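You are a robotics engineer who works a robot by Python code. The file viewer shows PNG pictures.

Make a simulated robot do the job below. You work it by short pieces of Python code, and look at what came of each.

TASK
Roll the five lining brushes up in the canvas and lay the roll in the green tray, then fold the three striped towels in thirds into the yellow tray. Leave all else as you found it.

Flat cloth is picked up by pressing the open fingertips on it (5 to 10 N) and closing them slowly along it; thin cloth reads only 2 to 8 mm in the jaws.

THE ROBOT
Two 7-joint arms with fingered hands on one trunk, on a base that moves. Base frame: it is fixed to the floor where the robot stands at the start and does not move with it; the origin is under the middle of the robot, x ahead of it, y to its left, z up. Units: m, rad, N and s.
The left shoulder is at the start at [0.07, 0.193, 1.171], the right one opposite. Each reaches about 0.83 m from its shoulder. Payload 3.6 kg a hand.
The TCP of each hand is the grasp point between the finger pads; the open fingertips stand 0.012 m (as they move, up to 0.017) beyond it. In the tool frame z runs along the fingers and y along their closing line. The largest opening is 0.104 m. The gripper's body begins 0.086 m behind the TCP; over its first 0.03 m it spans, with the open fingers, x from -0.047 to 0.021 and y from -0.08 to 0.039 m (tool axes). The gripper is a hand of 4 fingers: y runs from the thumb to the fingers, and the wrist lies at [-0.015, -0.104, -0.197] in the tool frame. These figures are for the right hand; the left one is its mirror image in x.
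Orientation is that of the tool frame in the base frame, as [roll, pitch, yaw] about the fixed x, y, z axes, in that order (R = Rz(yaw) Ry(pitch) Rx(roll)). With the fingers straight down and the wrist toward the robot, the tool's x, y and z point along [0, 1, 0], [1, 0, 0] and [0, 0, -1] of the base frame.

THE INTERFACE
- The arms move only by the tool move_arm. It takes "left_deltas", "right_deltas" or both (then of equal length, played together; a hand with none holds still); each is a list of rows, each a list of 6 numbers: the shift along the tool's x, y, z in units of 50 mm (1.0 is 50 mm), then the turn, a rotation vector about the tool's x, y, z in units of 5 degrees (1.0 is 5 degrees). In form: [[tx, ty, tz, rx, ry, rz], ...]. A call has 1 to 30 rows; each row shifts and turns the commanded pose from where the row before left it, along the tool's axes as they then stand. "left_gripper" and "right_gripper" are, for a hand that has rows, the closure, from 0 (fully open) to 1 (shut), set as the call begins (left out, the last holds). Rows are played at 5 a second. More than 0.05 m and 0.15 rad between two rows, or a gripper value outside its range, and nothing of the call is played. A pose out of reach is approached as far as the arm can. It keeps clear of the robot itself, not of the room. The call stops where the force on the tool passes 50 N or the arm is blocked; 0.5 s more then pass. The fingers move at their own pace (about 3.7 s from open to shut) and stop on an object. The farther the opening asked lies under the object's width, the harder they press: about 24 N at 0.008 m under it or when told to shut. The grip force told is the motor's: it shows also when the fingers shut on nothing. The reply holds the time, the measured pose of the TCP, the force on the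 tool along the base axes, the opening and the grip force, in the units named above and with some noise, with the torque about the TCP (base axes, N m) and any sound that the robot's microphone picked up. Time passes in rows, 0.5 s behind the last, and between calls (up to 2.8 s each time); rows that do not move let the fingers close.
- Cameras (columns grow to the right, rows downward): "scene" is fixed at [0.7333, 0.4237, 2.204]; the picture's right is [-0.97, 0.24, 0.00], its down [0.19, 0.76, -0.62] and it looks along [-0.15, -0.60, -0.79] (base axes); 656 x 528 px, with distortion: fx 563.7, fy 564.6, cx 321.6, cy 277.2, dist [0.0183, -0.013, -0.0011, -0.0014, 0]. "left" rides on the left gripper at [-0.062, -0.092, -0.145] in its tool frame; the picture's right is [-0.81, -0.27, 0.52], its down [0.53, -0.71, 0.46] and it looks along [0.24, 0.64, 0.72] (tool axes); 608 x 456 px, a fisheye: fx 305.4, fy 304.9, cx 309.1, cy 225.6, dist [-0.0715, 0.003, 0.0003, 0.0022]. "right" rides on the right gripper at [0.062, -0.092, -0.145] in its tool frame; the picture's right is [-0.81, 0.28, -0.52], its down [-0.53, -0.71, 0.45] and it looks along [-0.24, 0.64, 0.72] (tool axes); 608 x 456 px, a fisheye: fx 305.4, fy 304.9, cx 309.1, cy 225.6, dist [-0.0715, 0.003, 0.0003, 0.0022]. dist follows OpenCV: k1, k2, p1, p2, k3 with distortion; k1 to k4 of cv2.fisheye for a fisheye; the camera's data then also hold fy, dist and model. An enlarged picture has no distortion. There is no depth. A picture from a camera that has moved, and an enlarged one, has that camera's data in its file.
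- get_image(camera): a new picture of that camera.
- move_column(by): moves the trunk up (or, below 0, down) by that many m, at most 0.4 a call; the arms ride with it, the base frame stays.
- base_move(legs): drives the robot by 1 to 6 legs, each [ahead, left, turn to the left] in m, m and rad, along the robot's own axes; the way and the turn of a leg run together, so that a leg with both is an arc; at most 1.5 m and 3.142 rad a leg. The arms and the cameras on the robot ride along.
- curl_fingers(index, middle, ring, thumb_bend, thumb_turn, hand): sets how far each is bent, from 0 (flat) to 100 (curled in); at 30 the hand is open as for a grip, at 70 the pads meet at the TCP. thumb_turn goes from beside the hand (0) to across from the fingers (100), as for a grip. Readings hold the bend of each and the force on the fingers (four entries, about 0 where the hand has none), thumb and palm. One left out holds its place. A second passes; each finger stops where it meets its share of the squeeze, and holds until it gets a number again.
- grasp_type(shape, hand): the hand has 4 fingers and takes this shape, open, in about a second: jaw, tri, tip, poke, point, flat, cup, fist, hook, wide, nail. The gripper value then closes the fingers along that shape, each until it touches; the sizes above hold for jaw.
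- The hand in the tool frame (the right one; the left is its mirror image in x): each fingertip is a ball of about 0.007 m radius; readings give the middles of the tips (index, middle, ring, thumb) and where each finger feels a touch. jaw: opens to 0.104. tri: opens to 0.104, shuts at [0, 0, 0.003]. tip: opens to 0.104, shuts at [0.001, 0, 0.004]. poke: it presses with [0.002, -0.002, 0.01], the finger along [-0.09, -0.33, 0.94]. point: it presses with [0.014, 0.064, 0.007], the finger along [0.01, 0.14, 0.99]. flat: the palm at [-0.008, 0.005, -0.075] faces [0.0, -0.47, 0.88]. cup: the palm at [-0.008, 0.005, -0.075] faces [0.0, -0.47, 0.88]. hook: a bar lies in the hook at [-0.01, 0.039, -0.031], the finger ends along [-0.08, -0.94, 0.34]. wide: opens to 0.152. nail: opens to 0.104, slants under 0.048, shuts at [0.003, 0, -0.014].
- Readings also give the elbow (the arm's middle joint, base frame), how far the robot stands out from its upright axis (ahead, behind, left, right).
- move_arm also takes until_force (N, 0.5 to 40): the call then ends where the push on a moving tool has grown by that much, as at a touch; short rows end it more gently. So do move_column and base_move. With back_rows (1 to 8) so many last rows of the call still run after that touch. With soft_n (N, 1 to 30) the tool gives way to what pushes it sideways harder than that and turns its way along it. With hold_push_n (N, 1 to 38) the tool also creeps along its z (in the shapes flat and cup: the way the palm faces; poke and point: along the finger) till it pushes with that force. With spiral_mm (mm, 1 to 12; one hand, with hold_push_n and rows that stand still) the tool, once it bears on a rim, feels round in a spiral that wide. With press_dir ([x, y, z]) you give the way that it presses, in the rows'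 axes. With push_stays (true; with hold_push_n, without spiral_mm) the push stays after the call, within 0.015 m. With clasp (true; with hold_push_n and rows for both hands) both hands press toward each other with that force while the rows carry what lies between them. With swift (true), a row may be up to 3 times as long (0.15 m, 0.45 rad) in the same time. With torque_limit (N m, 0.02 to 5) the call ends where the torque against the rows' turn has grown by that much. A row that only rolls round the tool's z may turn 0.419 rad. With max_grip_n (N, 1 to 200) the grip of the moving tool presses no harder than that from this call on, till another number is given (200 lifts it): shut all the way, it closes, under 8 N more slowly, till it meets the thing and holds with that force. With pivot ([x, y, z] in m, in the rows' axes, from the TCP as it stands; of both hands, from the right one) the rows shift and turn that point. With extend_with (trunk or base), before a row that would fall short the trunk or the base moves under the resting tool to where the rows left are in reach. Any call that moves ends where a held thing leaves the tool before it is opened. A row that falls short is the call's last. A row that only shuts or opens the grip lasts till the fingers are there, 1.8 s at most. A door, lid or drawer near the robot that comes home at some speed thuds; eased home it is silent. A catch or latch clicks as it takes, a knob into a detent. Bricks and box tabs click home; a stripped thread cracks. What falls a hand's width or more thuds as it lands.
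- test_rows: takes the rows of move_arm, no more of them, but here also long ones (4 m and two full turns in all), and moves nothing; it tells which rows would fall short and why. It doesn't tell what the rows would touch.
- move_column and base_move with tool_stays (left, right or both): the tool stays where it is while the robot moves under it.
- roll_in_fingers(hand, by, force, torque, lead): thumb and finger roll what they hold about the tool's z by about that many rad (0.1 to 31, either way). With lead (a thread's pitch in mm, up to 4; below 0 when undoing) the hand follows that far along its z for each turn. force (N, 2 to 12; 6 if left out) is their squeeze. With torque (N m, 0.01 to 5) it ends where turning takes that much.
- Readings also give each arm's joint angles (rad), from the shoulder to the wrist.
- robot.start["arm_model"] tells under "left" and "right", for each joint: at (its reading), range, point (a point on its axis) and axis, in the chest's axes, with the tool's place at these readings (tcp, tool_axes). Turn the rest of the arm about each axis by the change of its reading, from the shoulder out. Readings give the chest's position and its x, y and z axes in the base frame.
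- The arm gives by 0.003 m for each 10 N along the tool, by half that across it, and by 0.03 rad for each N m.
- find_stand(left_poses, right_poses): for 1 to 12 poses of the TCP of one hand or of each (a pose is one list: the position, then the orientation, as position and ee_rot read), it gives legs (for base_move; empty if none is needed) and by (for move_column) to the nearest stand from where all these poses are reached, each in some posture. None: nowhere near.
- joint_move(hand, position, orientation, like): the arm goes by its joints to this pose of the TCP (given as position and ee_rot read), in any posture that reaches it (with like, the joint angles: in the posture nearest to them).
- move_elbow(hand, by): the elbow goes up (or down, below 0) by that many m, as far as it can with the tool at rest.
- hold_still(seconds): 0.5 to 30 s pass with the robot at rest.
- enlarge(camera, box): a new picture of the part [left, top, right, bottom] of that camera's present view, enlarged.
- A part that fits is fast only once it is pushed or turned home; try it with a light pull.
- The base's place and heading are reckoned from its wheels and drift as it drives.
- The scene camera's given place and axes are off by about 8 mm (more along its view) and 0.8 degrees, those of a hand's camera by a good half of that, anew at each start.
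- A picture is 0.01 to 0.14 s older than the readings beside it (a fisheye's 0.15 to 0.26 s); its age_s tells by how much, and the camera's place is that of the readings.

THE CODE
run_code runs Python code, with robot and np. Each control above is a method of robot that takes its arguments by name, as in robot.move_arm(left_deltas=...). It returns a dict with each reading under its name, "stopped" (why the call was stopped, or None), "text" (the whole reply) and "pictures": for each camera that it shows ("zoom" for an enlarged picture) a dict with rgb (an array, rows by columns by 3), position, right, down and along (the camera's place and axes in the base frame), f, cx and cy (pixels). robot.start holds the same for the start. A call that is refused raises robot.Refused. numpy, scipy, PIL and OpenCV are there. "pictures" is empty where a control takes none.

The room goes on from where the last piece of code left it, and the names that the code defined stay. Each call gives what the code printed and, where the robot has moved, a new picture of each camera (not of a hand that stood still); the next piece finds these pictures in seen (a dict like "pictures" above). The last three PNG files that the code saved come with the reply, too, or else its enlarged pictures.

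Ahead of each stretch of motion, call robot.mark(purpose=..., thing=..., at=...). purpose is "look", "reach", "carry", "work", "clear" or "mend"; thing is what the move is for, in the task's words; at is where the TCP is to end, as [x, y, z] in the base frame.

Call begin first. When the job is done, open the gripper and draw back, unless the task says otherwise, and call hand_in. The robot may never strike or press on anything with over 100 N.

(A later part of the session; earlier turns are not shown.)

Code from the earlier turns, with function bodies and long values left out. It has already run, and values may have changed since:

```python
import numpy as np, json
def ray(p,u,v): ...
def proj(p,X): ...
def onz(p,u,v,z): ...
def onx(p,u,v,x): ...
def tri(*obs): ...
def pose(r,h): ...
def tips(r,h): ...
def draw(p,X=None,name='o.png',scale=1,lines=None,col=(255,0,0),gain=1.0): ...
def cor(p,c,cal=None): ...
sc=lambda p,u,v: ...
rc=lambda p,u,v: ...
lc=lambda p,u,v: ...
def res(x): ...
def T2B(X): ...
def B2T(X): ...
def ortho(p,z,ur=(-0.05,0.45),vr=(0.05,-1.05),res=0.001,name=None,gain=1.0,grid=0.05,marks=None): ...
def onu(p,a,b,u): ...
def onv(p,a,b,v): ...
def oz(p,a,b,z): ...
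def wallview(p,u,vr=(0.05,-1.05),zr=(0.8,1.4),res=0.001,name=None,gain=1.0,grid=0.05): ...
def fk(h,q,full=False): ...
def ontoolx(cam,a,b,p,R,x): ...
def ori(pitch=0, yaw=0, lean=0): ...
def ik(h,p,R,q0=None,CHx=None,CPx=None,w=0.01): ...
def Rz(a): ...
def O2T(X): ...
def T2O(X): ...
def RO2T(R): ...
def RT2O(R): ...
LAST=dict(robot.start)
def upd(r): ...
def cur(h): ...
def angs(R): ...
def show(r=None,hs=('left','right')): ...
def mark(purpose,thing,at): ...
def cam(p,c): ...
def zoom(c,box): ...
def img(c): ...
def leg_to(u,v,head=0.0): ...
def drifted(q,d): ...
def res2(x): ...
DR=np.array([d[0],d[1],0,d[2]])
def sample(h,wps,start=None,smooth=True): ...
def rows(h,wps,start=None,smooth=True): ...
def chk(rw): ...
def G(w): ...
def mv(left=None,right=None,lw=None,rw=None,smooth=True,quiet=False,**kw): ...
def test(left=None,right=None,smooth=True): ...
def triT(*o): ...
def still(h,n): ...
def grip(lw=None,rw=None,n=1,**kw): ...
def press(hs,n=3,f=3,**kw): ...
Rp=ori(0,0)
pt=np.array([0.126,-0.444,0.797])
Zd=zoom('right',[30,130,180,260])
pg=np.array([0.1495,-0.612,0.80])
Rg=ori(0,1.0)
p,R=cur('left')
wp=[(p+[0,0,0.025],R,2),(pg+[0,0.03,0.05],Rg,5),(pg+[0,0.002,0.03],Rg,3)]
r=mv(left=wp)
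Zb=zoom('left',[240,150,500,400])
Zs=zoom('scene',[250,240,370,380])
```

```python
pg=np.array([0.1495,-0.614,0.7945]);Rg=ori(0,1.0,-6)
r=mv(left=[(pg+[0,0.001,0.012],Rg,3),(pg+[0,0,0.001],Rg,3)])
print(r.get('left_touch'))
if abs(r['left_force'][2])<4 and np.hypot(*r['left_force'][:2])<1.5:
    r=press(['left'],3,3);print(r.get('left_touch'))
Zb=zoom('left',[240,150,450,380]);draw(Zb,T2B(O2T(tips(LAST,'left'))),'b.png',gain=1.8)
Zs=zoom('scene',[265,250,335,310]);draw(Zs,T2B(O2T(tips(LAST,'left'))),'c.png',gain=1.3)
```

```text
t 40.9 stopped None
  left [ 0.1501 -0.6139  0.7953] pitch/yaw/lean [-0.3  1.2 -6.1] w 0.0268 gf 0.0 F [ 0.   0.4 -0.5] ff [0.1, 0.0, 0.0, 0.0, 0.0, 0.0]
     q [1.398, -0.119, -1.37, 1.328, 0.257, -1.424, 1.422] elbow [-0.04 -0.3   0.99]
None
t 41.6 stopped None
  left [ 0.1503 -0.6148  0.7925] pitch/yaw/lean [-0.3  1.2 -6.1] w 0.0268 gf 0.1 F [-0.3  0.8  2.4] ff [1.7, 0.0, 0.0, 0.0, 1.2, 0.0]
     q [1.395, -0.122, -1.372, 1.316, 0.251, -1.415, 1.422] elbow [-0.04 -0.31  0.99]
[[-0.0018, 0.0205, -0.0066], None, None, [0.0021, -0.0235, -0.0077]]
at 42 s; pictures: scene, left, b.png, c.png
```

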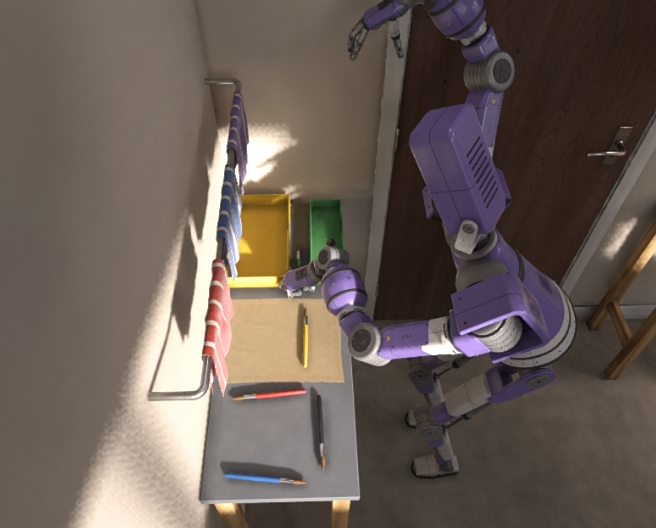

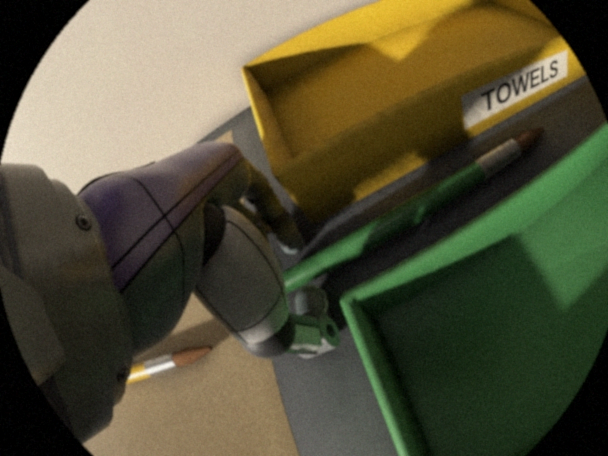

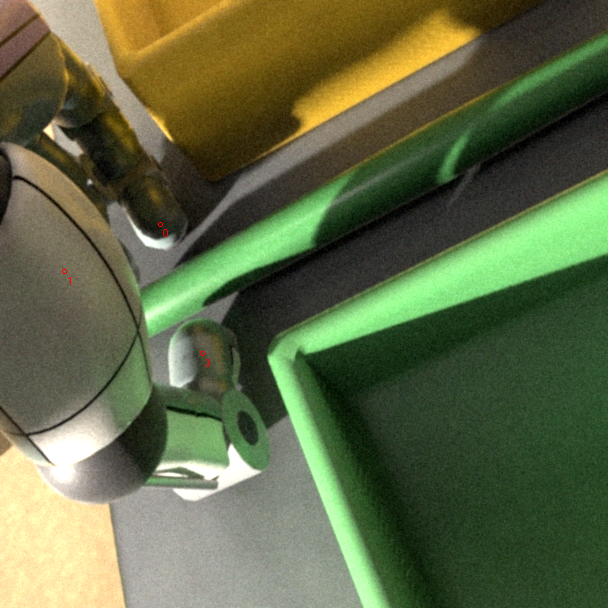

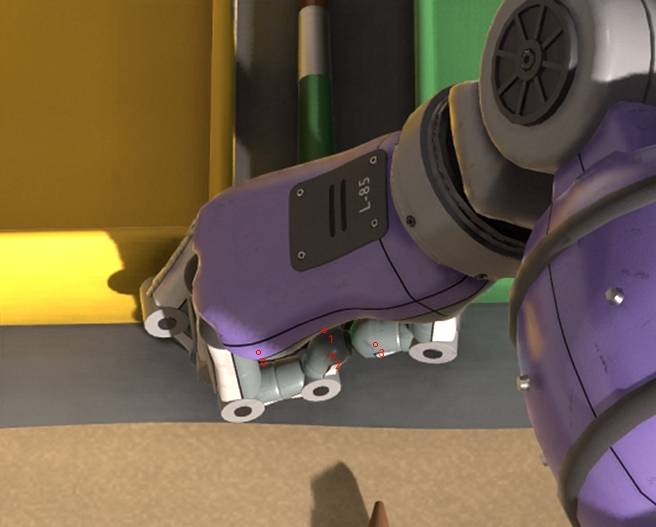

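```python
r=grip(lw=0.0,n=7,max_grip_n=6,hold_push_n=3);print(r['left_fingertips'],r.get('left_touch'))
if r['left_width']>0.007:
    p,R=cur('left');Rp=ori(0,0,-6)
    pt=np.array([0.1565,-0.357,0.806])
    wp=[(p+[0,0.003,0.018],R,3),(np.array([0.154,-0.54,0.816]),Rp,4),(pt+[0,-0.03,0.008],Rp,6),(pt+[0,0,0.003],Rp,3)]
    mark('carry','green brush',pt)
    r=mv(left=wp)
    print(r['left_fingertips'],r.get('left_touch'))
ortho(img('left'),0.809,ur=(-0.02,0.30),vr=(-0.25,-0.67),res=0.0006,name='a.png',gain=1.4);
Zs=zoom('scene',[250,270,370,400]);draw(Zs,None,'b.png',gain=1.3)
Zd=zoom('right',[30,130,180,260]);draw(Zd,None,'c.png',gain=1.3)
```

```text
t 44.4 stopped None
  left [ 0.1498 -0.6148  0.7924] pitch/yaw/lean [-0.3  1.2 -6.1] w 0.0112 gf 5.4 F [-0.4  0.3  2.9] ff [5.6, 0.1, 0.0, 0.0, 7.8, 0.1]
     q [1.393, -0.122, -1.37, 1.318, 0.251, -1.417, 1.421] elbow [-0.04 -0.31  0.99]
[[-0.004, 0.0122, -0.0139], [0.0084, -0.0014, -0.0592], [0.025, -0.0057, -0.066], [-0.0033, -0.0141, -0.0149]] [[-0.0044, 0.0082, -0.015], None, None, [-0.0003, -0.0076, -0.0126]]
t 48.1 stopped None
  left [ 0.1565 -0.3565  0.8078] pitch/yaw/lean [ 0.3  0.1 -6.1] w 0.0104 gf 5.7 F [ 0.2  0.4 -0.7] ff [5.2, 0.0, 0.0, 0.1, 5.2, 0.0]
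     q [1.412, 0.689, -1.349, 1.946, 0.445, -1.257, 1.337] elbow [-0.08 -0.06  1.02]
[[-0.0029, 0.0128, -0.0139], [0.0084, -0.0014, -0.0592], [0.025, -0.0057, -0.066], [-0.0033, -0.014, -0.0158]] [[-0.0033, 0.0071, -0.0144], None, None, [-0.0028, -0.0074, -0.0147]]
at 48 s; pictures: scene, left, a.png, b.png, c.png
```

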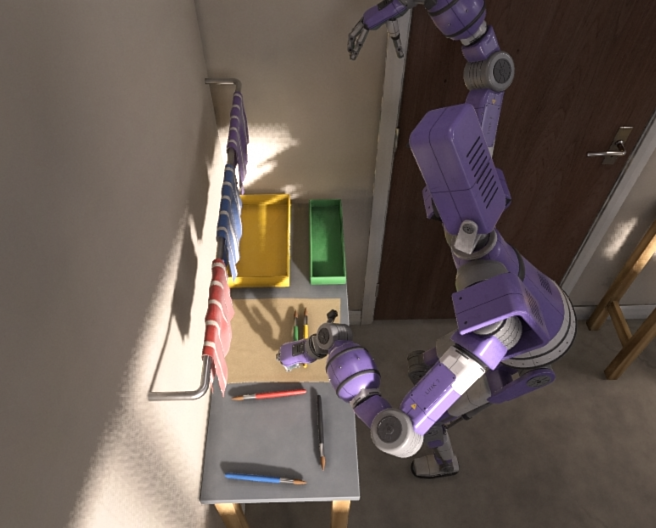

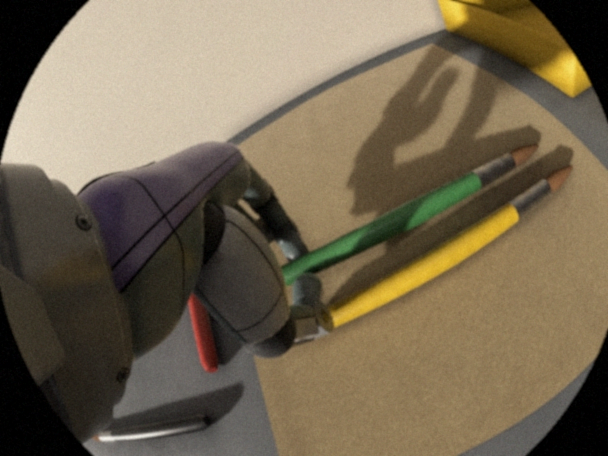

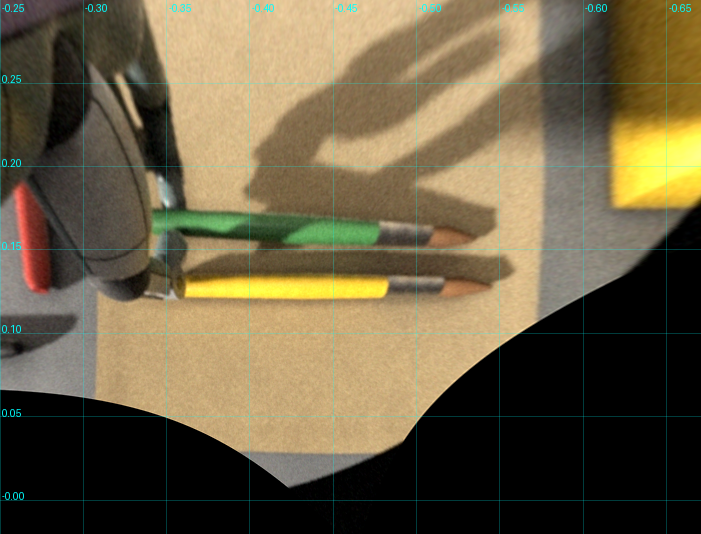

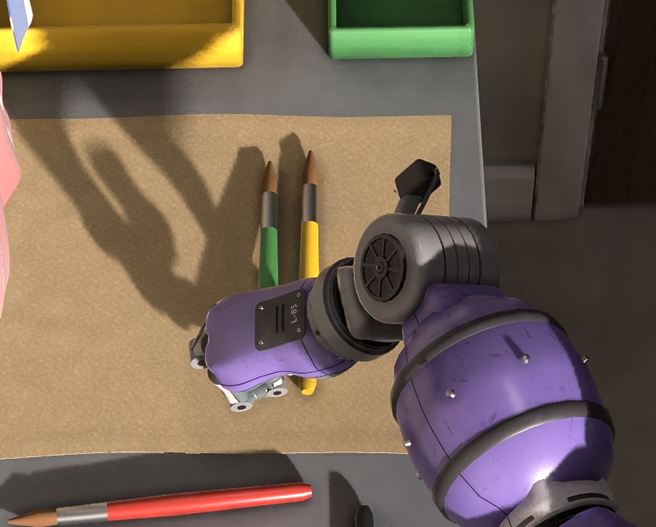

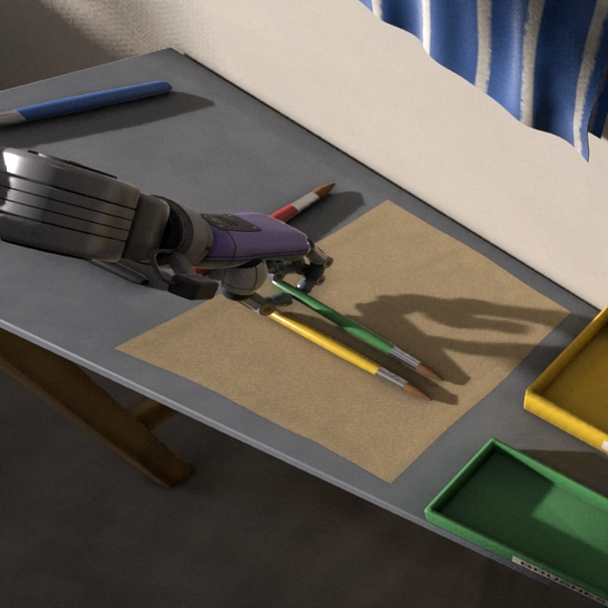

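```python
r=mv(left=[(np.array([0.1565,-0.361,0.804]),ori(0,0,-6),2)],quiet=True)
mark('clear','green brush',[0.1565,-0.36,0.83])
r=grip(lw=0.026)
pk=np.array([0.0918,-0.163,0.7945]);Rk=ori(0,2.2)
p,R=cur('left')
wp=[(p+[0,0.002,0.02],R,2),(pk+[0.008,-0.03,0.045],Rk,5),(pk+[0,0,0.02],Rk,3)]
mark('reach','black brush',pk)
r=mv(left=wp)
Zb=zoom('left',[170,130,500,400]);
ortho(Zb,0.8055,ur=(0.0,0.2),vr=(-0.02,-0.32),res=0.0004,name='a.png',gain=2.0,grid=0.02,marks=O2T(tips(LAST,'left'))[[0,3]]);
Zs=zoom('scene',[220,290,370,500]);ortho(Zs,0.807,ur=(0,0.38),vr=(0,-0.62),res=0.0007,name='b.png',gain=1.4);
```

```text
t 50.5 stopped None
  left [ 0.1566 -0.3615  0.8051] pitch/yaw/lean [-0.3 -0.3 -6.1] w 0.0296 gf 0.0 F [1.  0.3 1.9] ff [0.0, 0.0, 0.1, 0.0, 2.4, 0.0]
     q [1.414, 0.674, -1.351, 1.93, 0.457, -1.255, 1.326] elbow [-0.08 -0.07  1.02]
t 52.9 stopped None
  left [ 0.0914 -0.1626  0.814 ] pitch/yaw/lean [0.4 2.4 0.2] w 0.0268 gf 0.1 F [-0.   0.2  0.1] ff [0.0, 0.0, 0.0, 0.1, 0.0, 0.0]
     q [1.316, 1.286, -1.335, 2.187, 0.482, -1.004, 1.241] elbow [-0.2   0.05  1.1 ]
at 53 s; pictures: scene, left, a.png, b.png
```

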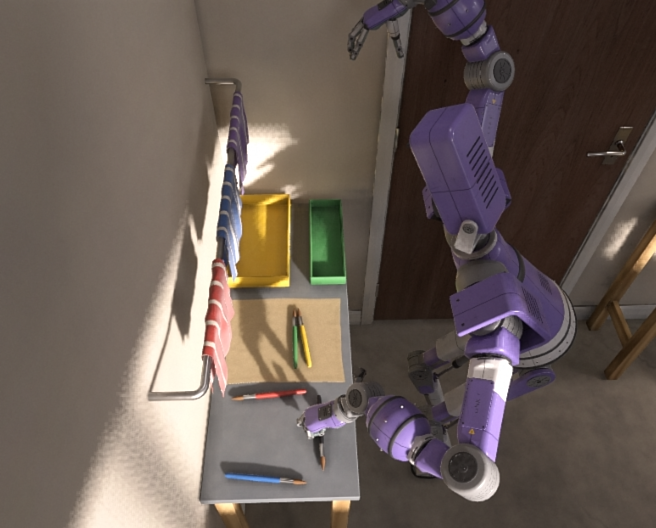

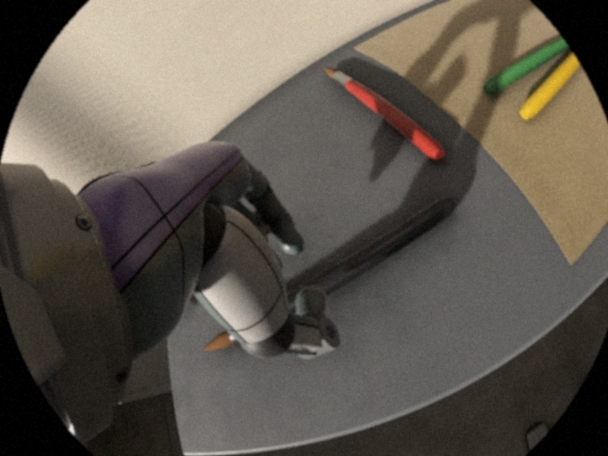

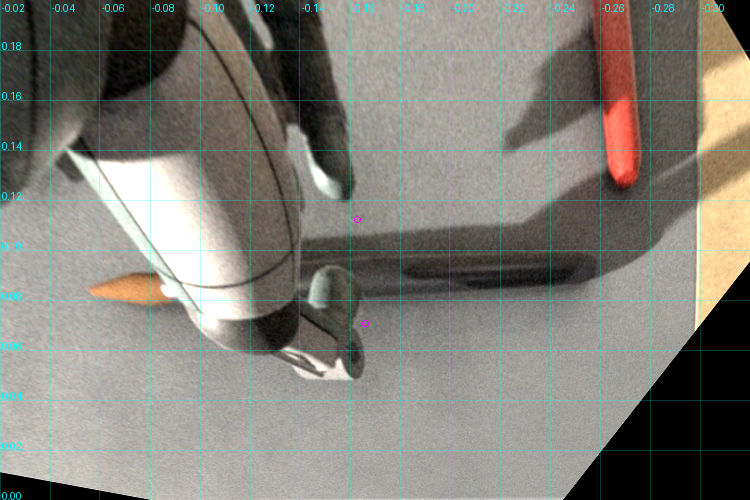

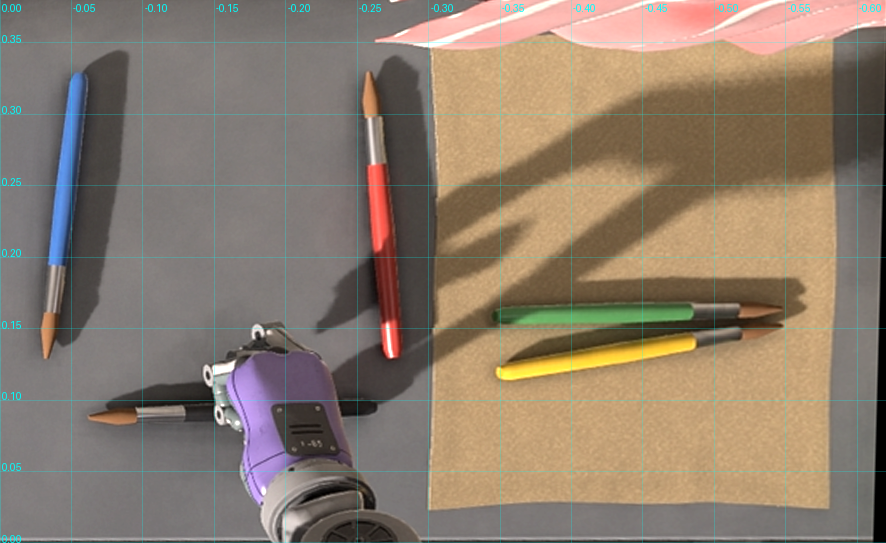

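```python
def pickbrush(pk,Rk,thing):
    r=mv(left=[(pk+[0,0,0.008],Rk,2),(pk+[0,0,0.0005],Rk,2)],quiet=True)
    r=press(['left'],3,3);print(r.get('left_touch'))
    if r['left_force'][2]<1.2: r=press(['left'],2,3);print(r.get('left_touch'))
    r=grip(lw=0.0,n=6,max_grip_n=5,hold_push_n=3);print(r['left_fingertips'],r.get('left_touch'))
    return r['left_width']>0.007
pk=np.array([0.091,-0.162,0.7945])
if pickbrush(pk,Rk,'black brush'):
    p,R=cur('left');Rp=ori(0,0)
    pt=np.array([0.094,-0.443,0.797])
    wp=[(p+[0,0,0.024],R,3),(p+[0.0,-0.05,0.042],R,3),(pt+[0,0.03,0.035],Rp,7),(pt+[0,0,0.012],Rp,3)]
    mark('carry','black brush',pt)
    r=mv(left=wp)
Zs=zoom('scene',[250,270,370,400]);draw(Zs,None,'b.png',gain=1.3)
Zd=zoom('right',[30,130,180,260]);draw(Zd,None,'c.png',gain=1.3)
ortho(img('left'),0.809,ur=(-0.02,0.30),vr=(-0.25,-0.67),res=0.0006,name='a.png',gain=1.4);
```

```text
t 55.0 stopped None
  left [ 0.0916 -0.1616  0.7929] pitch/yaw/lean [0.  2.4 0.2] w 0.0272 gf 0.1 F [0.4 1.  3.2] ff [3.4, 0.1, 0.1, 0.0, 0.0, 0.0]
     q [1.276, 1.26, -1.346, 2.14, 0.436, -0.97, 1.257] elbow [-0.2   0.05  1.09]
[[-0.0061, 0.0158, -0.0066], None, None, None]
t 57.2 stopped None
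  left [ 0.0912 -0.1617  0.7927] pitch/yaw/lean [-0.1  2.4  0.2] w 0.0128 gf 5.5 F [0.  0.9 2.9] ff [5.7, 0.0, 0.1, 0.0, 4.5, 0.0]
     q [1.276, 1.26, -1.346, 2.14, 0.436, -0.972, 1.257] elbow [-0.2   0.05  1.09]
[[-0.0039, 0.012, -0.0142], [0.0091, -0.0035, -0.0567], [0.025, -0.0059, -0.0631], [-0.0023, -0.0141, -0.0149]] [[-0.0043, 0.0104, -0.0123], None, None, [-0.0031, -0.0092, -0.0133]]
t 60.8 stopped None
  left [ 0.0931 -0.4433  0.8083] pitch/yaw/lean [-0.2 -0.3  0. ] w 0.0124 gf 4.5 F [ 0.1  0.  -0.4] ff [3.8, 0.0, 0.0, 0.1, 3.6, 0.0]
     q [1.388, 0.407, -1.435, 2.005, 0.312, -1.625, 1.45] elbow [-0.05 -0.14  0.99]
at 61 s; pictures: scene, left, b.png, c.png, a.png
```

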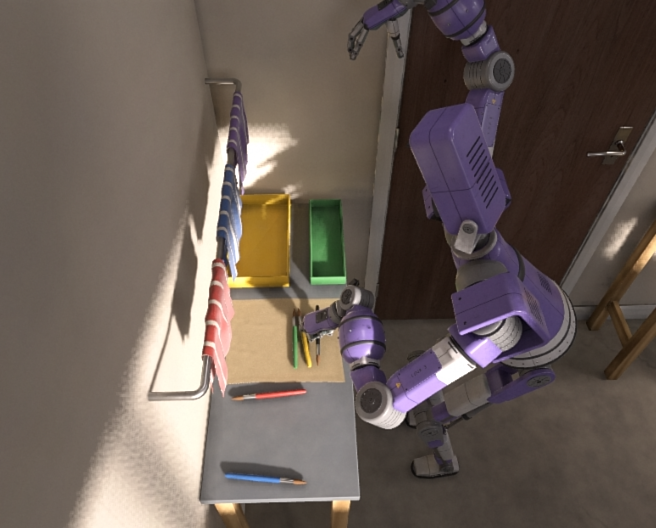

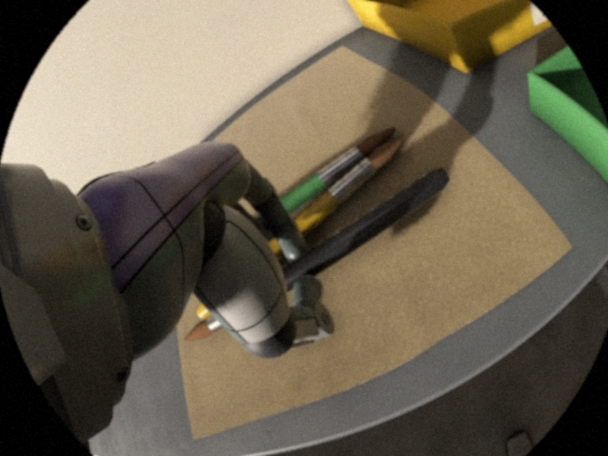

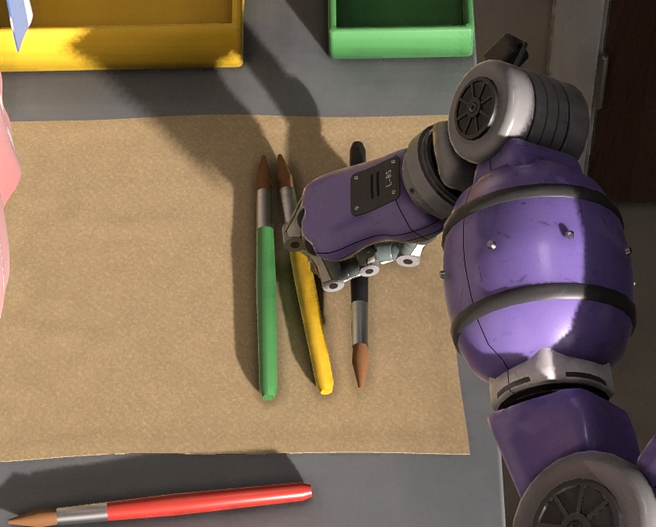

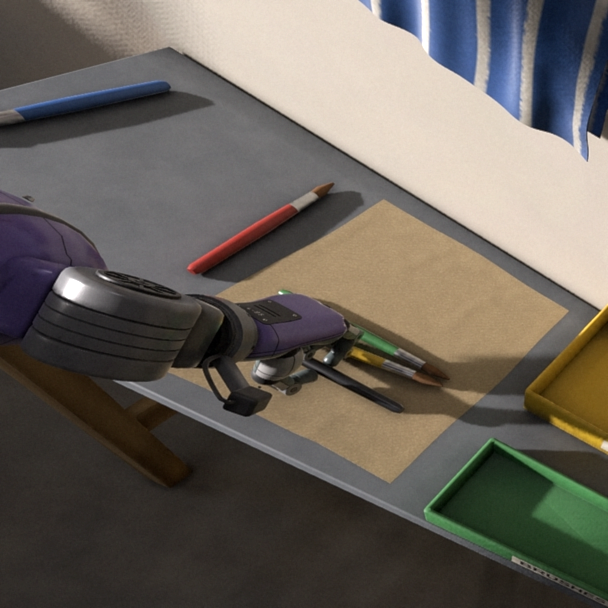

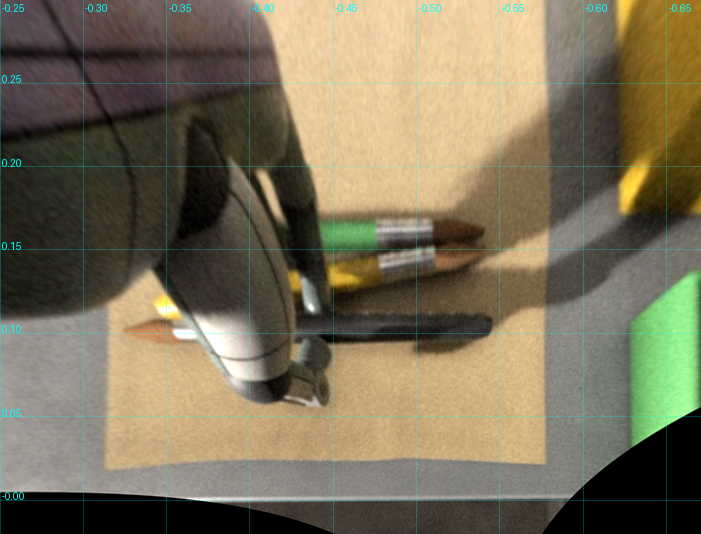

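```python
r=mv(left=[(np.array([0.092,-0.444,0.801]),ori(),2)],quiet=True)
r=grip(lw=0.021)
mark('work','brushes',[0.146,-0.452,0.817])
r=mv(left=[(np.array([0.094,-0.445,0.822]),ori(),2),(np.array([0.126,-0.452,0.842]),ori(),3)],quiet=True)
r=upd(robot.grasp_type(shape='jaw',hand='left'));show(r,['left'])
Zs=zoom('scene',[250,270,370,400]);draw(Zs,None,'b.png',gain=1.3)
ortho(img('left'),0.809,ur=(-0.02,0.30),vr=(-0.25,-0.67),res=0.0006,name='a.png',gain=1.4);
```

```text
t 62.7 stopped None
  left [ 0.0913 -0.4439  0.8013] pitch/yaw/lean [ 0.2  0.1 -0.1] w 0.0212 gf 0.0 F [0.1 0.3 0. ] ff [0.1, 0.0, 0.0, 0.0, 0.0, 0.1]
     q [1.372, 0.405, -1.445, 1.998, 0.286, -1.618, 1.463] elbow [-0.05 -0.14  0.98]
t 65.2 stopped None
  left [ 0.1264 -0.4523  0.8414] pitch/yaw/lean [ 0.1  0.1 -0.1] w 0.0936 gf 0.0 F [ 0.1  0.2 -0.1] ff [0.0, 0.0, 0.1, 0.0, 0.0, 0.0]
     q [1.466, 0.363, -1.372, 1.934, 0.398, -1.634, 1.395] elbow [-0.03 -0.16  1.01]
at 65 s; pictures: scene, left, b.png, a.png
```

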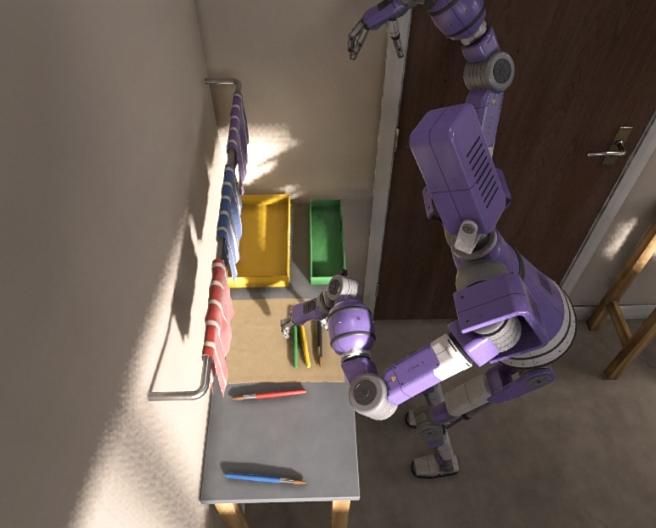

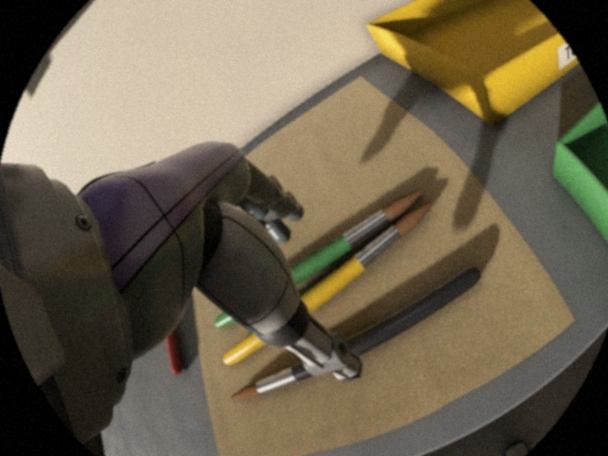

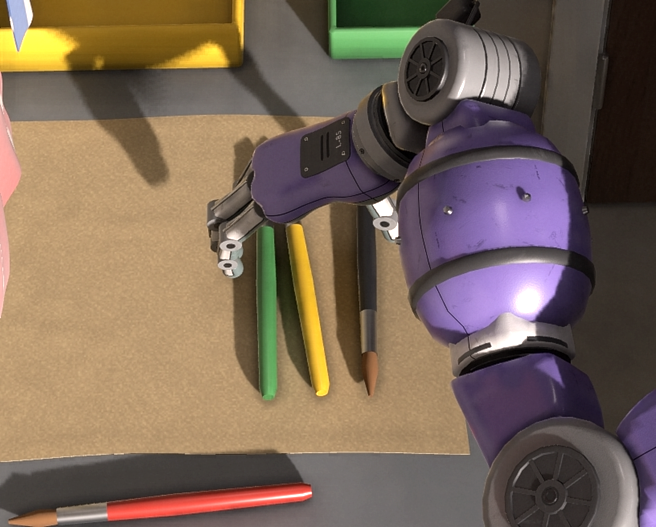

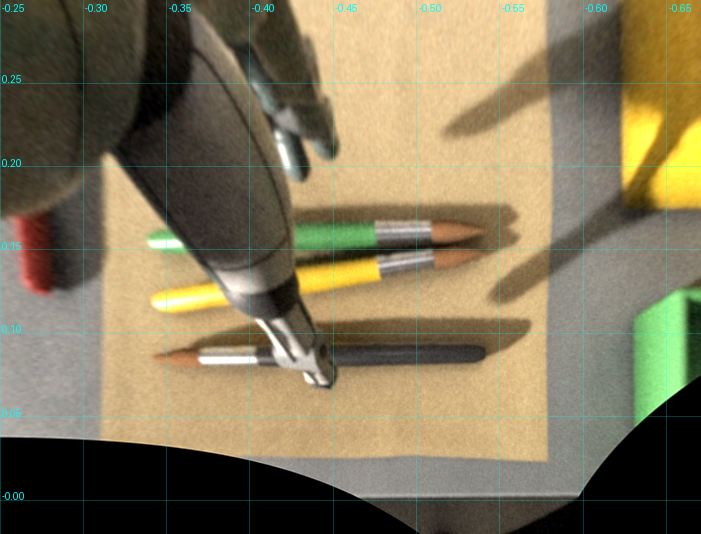

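```python
r=mv(left=[(np.array([0.123,-0.446,0.8165]),ori(),3)],lw=0.104)
r=mv(left=[(np.array([0.132,-0.446,0.818]),ori(),5),(np.array([0.143,-0.446,0.8165]),ori(),7),(np.array([0.143,-0.446,0.8165]),ori(),1)],lw=0.042)
print(r['left_fingertips'],r.get('left_touch'))
Zs=zoom('scene',[250,270,370,400]);draw(Zs,None,'b.png',gain=1.3)
ortho(img('left'),0.809,ur=(-0.02,0.30),vr=(-0.25,-0.67),res=0.0006,name='a.png',gain=1.4);
```

```text
t 66.3 stopped None
  left [ 0.1226 -0.4455  0.817 ] pitch/yaw/lean [-0.3  0.1 -0.1] w 0.0968 gf 0.0 F [ 0.1  0.5 -0.3] ff [0.1, 0.0, 0.0, 0.1, 0.0, 0.0]
     q [1.422, 0.386, -1.393, 1.918, 0.358, -1.585, 1.398] elbow [-0.04 -0.15  1.  ]
t 69.1 stopped None
  left [ 0.1431 -0.4466  0.8165] pitch/yaw/lean [ 0.1 -0.4 -0.1] w 0.0432 gf 0.1 F [0.1 0.2 0.1] ff [0.2, 0.0, 0.0, 0.1, 0.2, 0.1]
     q [1.436, 0.372, -1.377, 1.848, 0.368, -1.534, 1.358] elbow [-0.04 -0.15  1.  ]
[[-0.0055, 0.0277, 0.004], [0.0111, 0.0278, 0.0041], [0.027, 0.0283, 0.0012], [0.0003, -0.0286, 0.0032]] [None, None, None, [-0.0002, -0.023, 0.0071]]
at 70 s; pictures: scene, left, b.png, a.png
```

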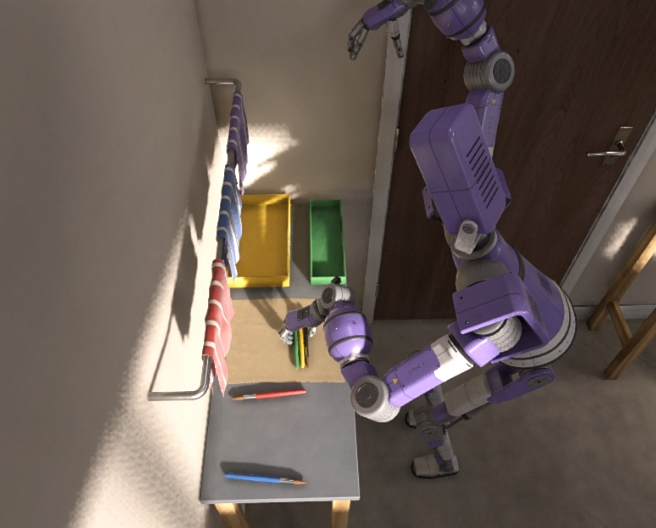

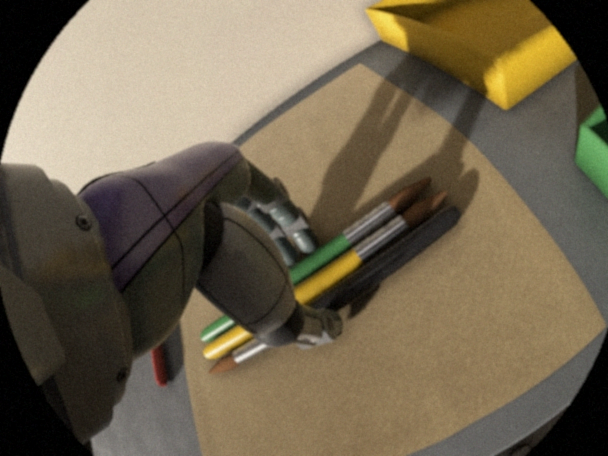

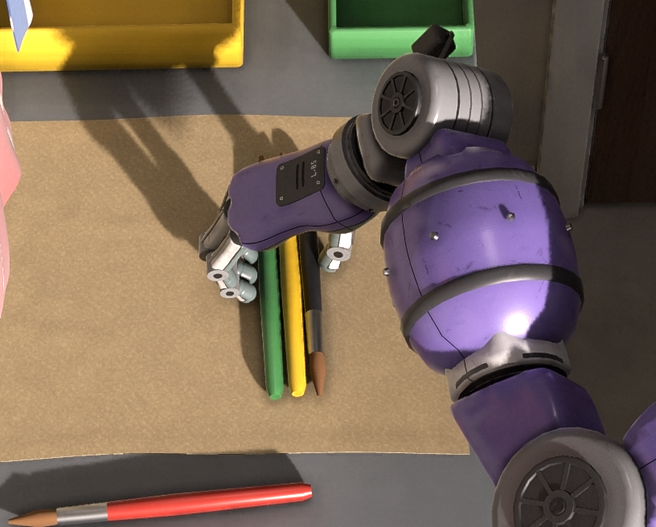

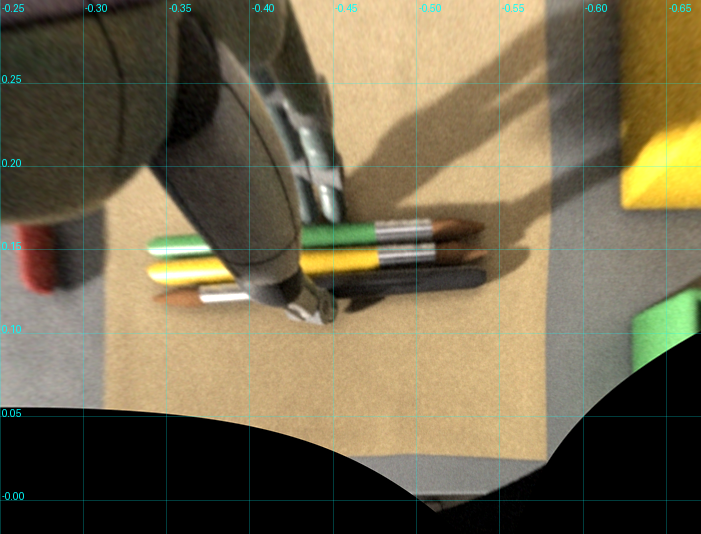

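```python
pr=np.array([0.2315,-0.267,0.7945]);Rr=ori(0,-84.85)
mark('reach','red brush',pr)
r=mv(left=[(np.array([0.143,-0.446,0.828]),ori(),2),(np.array([0.155,-0.425,0.855]),ori(0,-8),2)],lw=0.055,quiet=True)
r=upd(robot.grasp_type(shape='nail',hand='left'))
wp=[(pr+[-0.01,-0.02,0.055],ori(0,-75),10),(pr+[0,0,0.02],Rr,4)]
t=test(left=wp+[(pr,Rr,2)])
if 'every row' in t['text']:
    r=mv(left=wp,lw=0.026)
    Zb=zoom('left',[170,130,500,400]);
    ortho(Zb,0.8055,ur=(0.1,0.38),vr=(-0.15,-0.55),res=0.0005,name='a.png',gain=1.6,grid=0.02,marks=O2T(tips(LAST,'left'))[[0,3]]);
    Zs=zoom('scene',[200,290,370,500]);ortho(Zs,0.807,ur=(0,0.38),vr=(0,-0.62),res=0.0007,name='b.png',gain=1.4);
```

```text
L (16, 0.0217, 0.118)
every row is in reach
left fingertips at the last pose, as now bent (base frame): [[0.72, -0.335, 0.792], [0.737, -0.274, 0.839], [0.753, -0.273, 0.848], [0.735, -0.219, 0.792]]
t 74.9 stopped None
  left [ 0.2326 -0.2665  0.8139] pitch/yaw/lean [  0.3 -85.3   0.1] w 0.0264 gf 0.0 F [0.4 0.2 0. ] ff [0.1, 0.1, 0.1, 0.1, 0.0, 0.0]
     q [1.606, 0.592, -1.234, 0.991, 1.852, -1.196, -1.304] elbow [-0.04 -0.09  1.06]
at 75 s; pictures: scene, left, a.png, b.png
```

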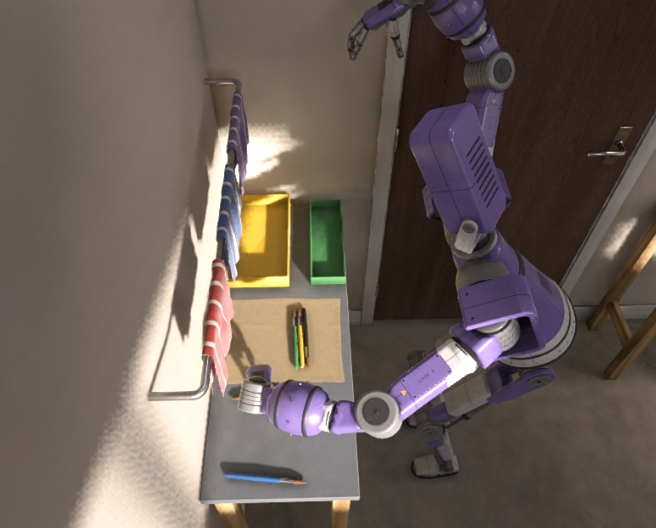

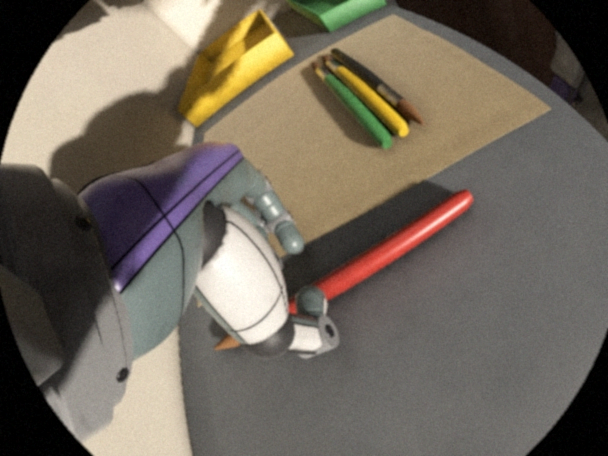

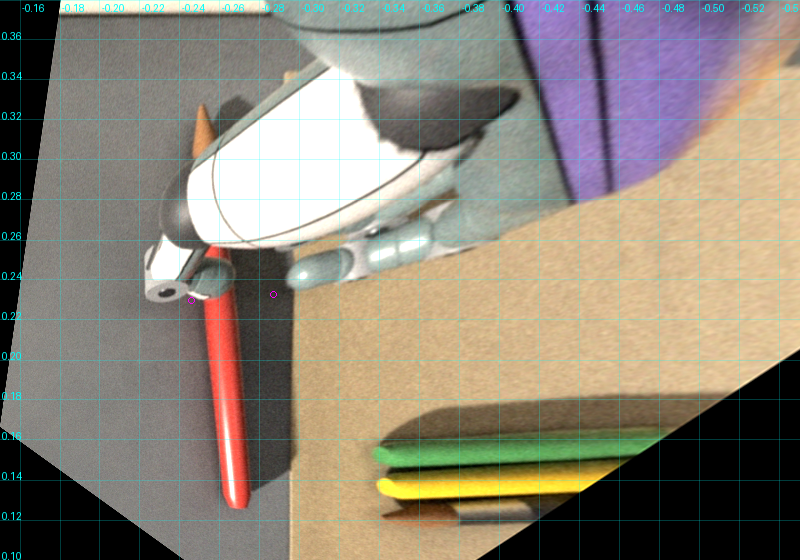

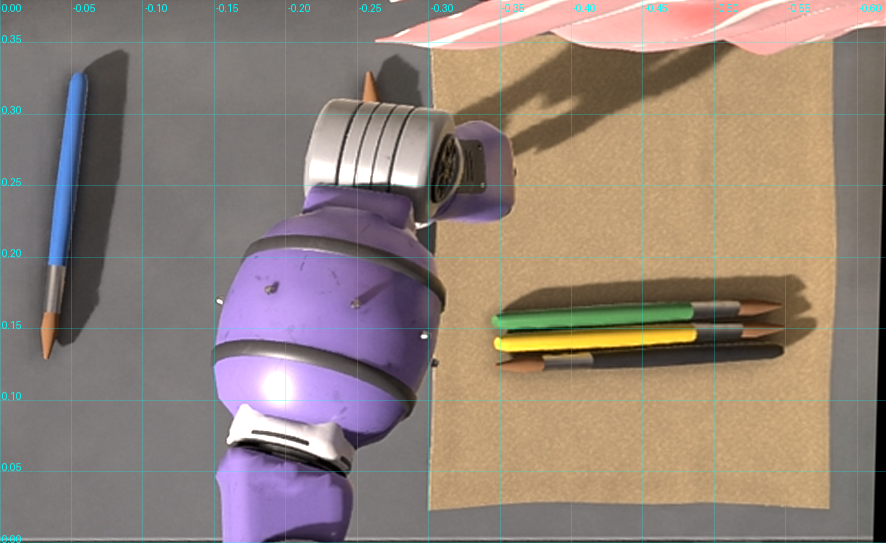

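```python
DR[0]+=0.002;DR[1]-=0.005
pr=np.array([0.231,-0.2665,0.7945])
if pickbrush(pr,Rr,'red brush'):
    p,R=cur('left');Rp=ori(0,2.8)
    pt=np.array([0.1535,-0.4445,0.8085])
    wp=[(p+[0,0,0.024],R,3),(p+[-0.01,-0.02,0.05],ori(0,-72),3),(pt+[0.003,0.008,0.04],ori(0,0),11),(pt+[0,0,0.012],Rp,3)]
    print(chk(rows('left',wp)))
    mark('carry','red brush',pt)
    r=mv(left=wp);print(r['left_fingertips'],r.get('left_touch'))
Zs=zoom('scene',[260,290,350,380]);draw(Zs,None,'b.png',gain=1.3)
Zd=zoom('right',[60,160,150,240]);draw(Zd,None,'c.png',gain=1.5)
Zb=zoom('left',[170,130,500,400]);ortho(Zb,0.8335,ur=(0.06,0.22),vr=(-0.3,-0.6),res=0.0004,name='a.png',gain=1.6,grid=0.02);
```

```text
t 76.9 stopped None
  left [ 0.2316 -0.2673  0.7927] pitch/yaw/lean [ -0.1 -84.8   0.2] w 0.0264 gf 0.0 F [0.5 0.2 3. ] ff [2.4, 0.0, 0.0, 0.1, 0.5, 0.0]
     q [1.571, 0.583, -1.229, 0.963, 1.84, -1.171, -1.332] elbow [-0.04 -0.09  1.05]
[[-0.0052, 0.0156, -0.0076], None, None, [-0.0016, -0.0211, -0.0073]]
t 79.0 stopped None
  left [ 0.2313 -0.2668  0.7924] pitch/yaw/lean [ -0.2 -84.8   0.1] w 0.0128 gf 5.0 F [ 0.8 -0.2  2.5] ff [5.1, 0.0, 0.1, 0.0, 3.4, 0.0]
     q [1.569, 0.585, -1.229, 0.965, 1.838, -1.171, -1.332] elbow [-0.04 -0.09  1.05]
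[[-0.0032, 0.0125, -0.0163], [0.0092, -0.0042, -0.0576], [0.0252, -0.0066, -0.0635], [-0.0031, -0.0138, -0.015]] [[-0.0052, 0.0114, -0.0127], None, None, [-0.0028, -0.0089, -0.0133]]
(20, 0.0189, 0.114)
t 83.4 stopped None
  left [ 0.1541 -0.4448  0.8197] pitch/yaw/lean [ 0.1  3.1 -0.1] w 0.012 gf 5.2 F [ 0.3  0.3 -0.1] ff [3.6, 0.0, 0.1, 0.0, 3.8, 0.1]
     q [1.464, 0.37, -1.389, 1.824, 0.387, -1.548, 1.407] elbow [-0.03 -0.16  1.01]
[[-0.0023, 0.0122, -0.0139], [0.0088, -0.0029, -0.0572], [0.0244, -0.0052, -0.0633], [-0.0033, -0.0145, -0.0151]] [[-0.0024, 0.0062, -0.0162], None, None, [-0.0029, -0.0077, -0.014]]
at 83 s; pictures: scene, left, b.png, c.png, a.png
```

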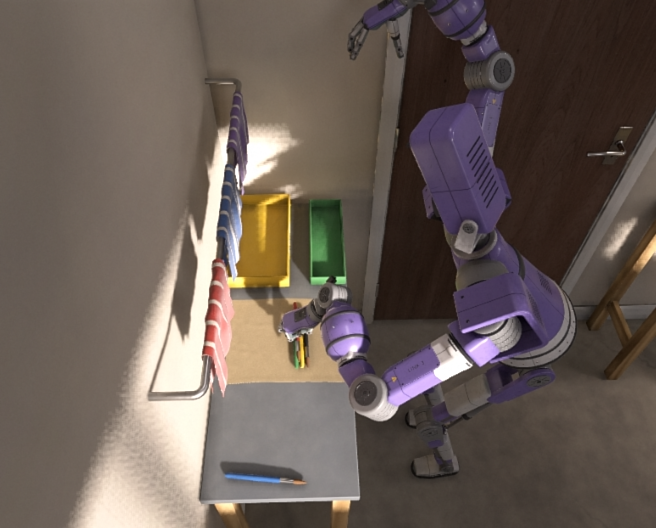

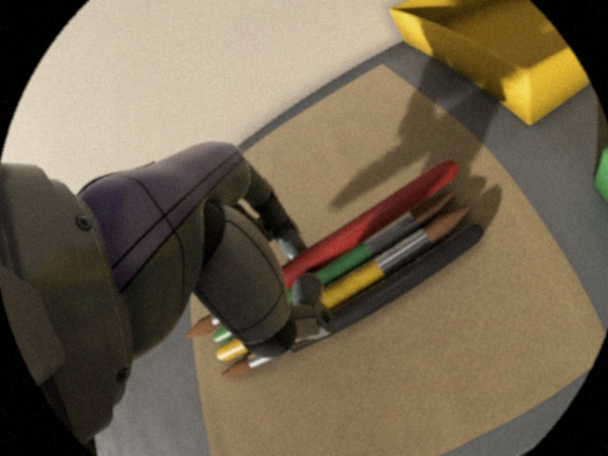

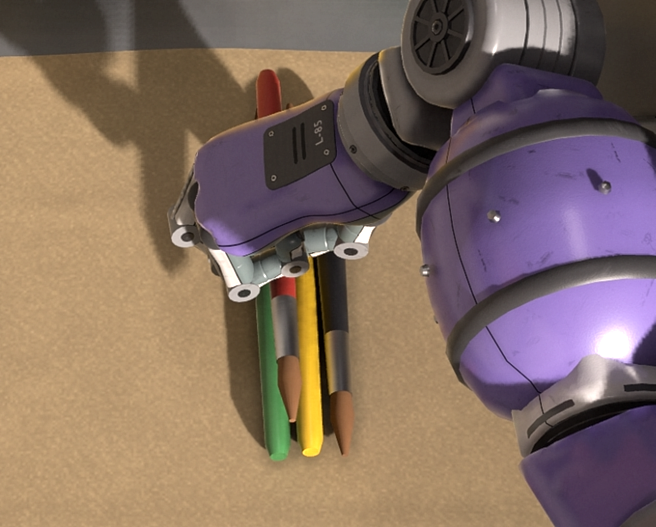

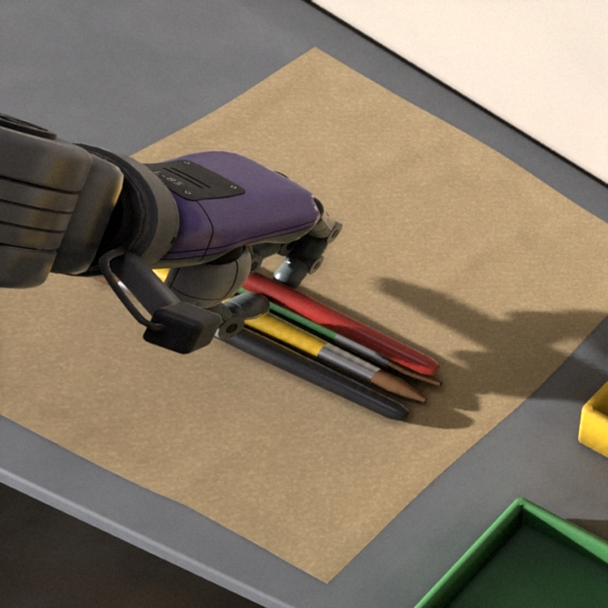

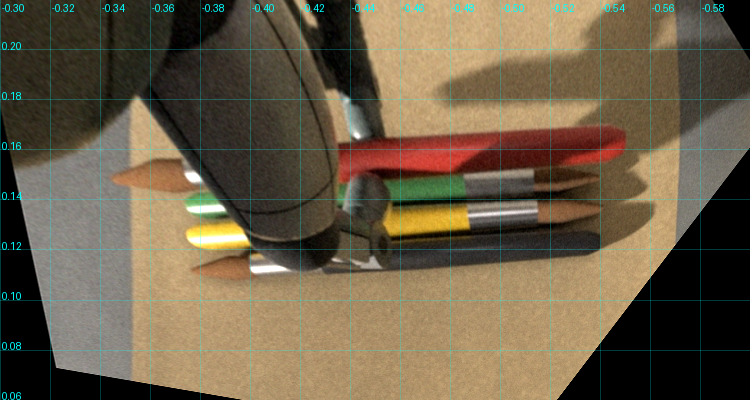

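```python
r=mv(left=[(np.array([0.1518,-0.4445,0.8095]),ori(0,2.3),4)])
mark('clear','red brush',[0.152,-0.44,0.84])
r=grip(lw=0.026)
pb=np.array([0.228,-0.0438,0.7945])
p,R=cur('left')
for yw in(-96.5,83.5):
    Rb=ori(0,yw)
    wp=[(p+[0,0,0.022],R,2),(pb+[-0.01,-0.03,0.055],ori(0,yw*0.9),11),(pb+[0,0,0.02],Rb,3)]
    t=test(left=wp+[(pb,Rb,2)])
Zs=zoom('scene',[260,290,350,380]);draw(Zs,None,'b.png',gain=1.3)
```

```text
t 84.4 stopped None
  left [ 0.1515 -0.4449  0.8089] pitch/yaw/lean [ 0.   2.6 -0.1] w 0.012 gf 5.6 F [ 0.2  0.1 -0.4] ff [3.7, 0.0, 0.0, 0.0, 3.6, 0.1]
     q [1.445, 0.374, -1.4, 1.815, 0.368, -1.525, 1.405] elbow [-0.04 -0.16  1.  ]
t 85.9 stopped None
  left [ 0.1517 -0.4449  0.8093] pitch/yaw/lean [ 0.1  2.6 -0.1] w 0.0264 gf 0.0 F [ 0.1  0.1 -0.2] ff [0.0, 0.1, 0.1, 0.0, 0.0, 0.0]
     q [1.447, 0.374, -1.4, 1.815, 0.368, -1.525, 1.405] elbow [-0.04 -0.16  1.  ]
L (18, 0.0477, 0.142)
left hand would fall short: row 14, 15, 16, 18 (row 14: the arm is stretched; short by 0.011 m and 0.035 rad; the last pose is in reach with the trunk moved by -0.15 m; with extend_with the robot looks for a place from which the rows are in reach)
left fingertips at the last pose, as now bent (base frame): [[0.762, -0.072, 0.809], [0.78, -0.053, 0.842], [0.796, -0.055, 0.851], [0.775, -0.033, 0.81]]
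L (18, 0.0477, 0.115)
every row is in reach
left fingertips at the last pose, as now bent (base frame): [[0.779, -0.035, 0.809], [0.761, -0.054, 0.842], [0.745, -0.052, 0.851], [0.765, -0.074, 0.81]]
at 86 s; pictures: scene, left, b.png
```

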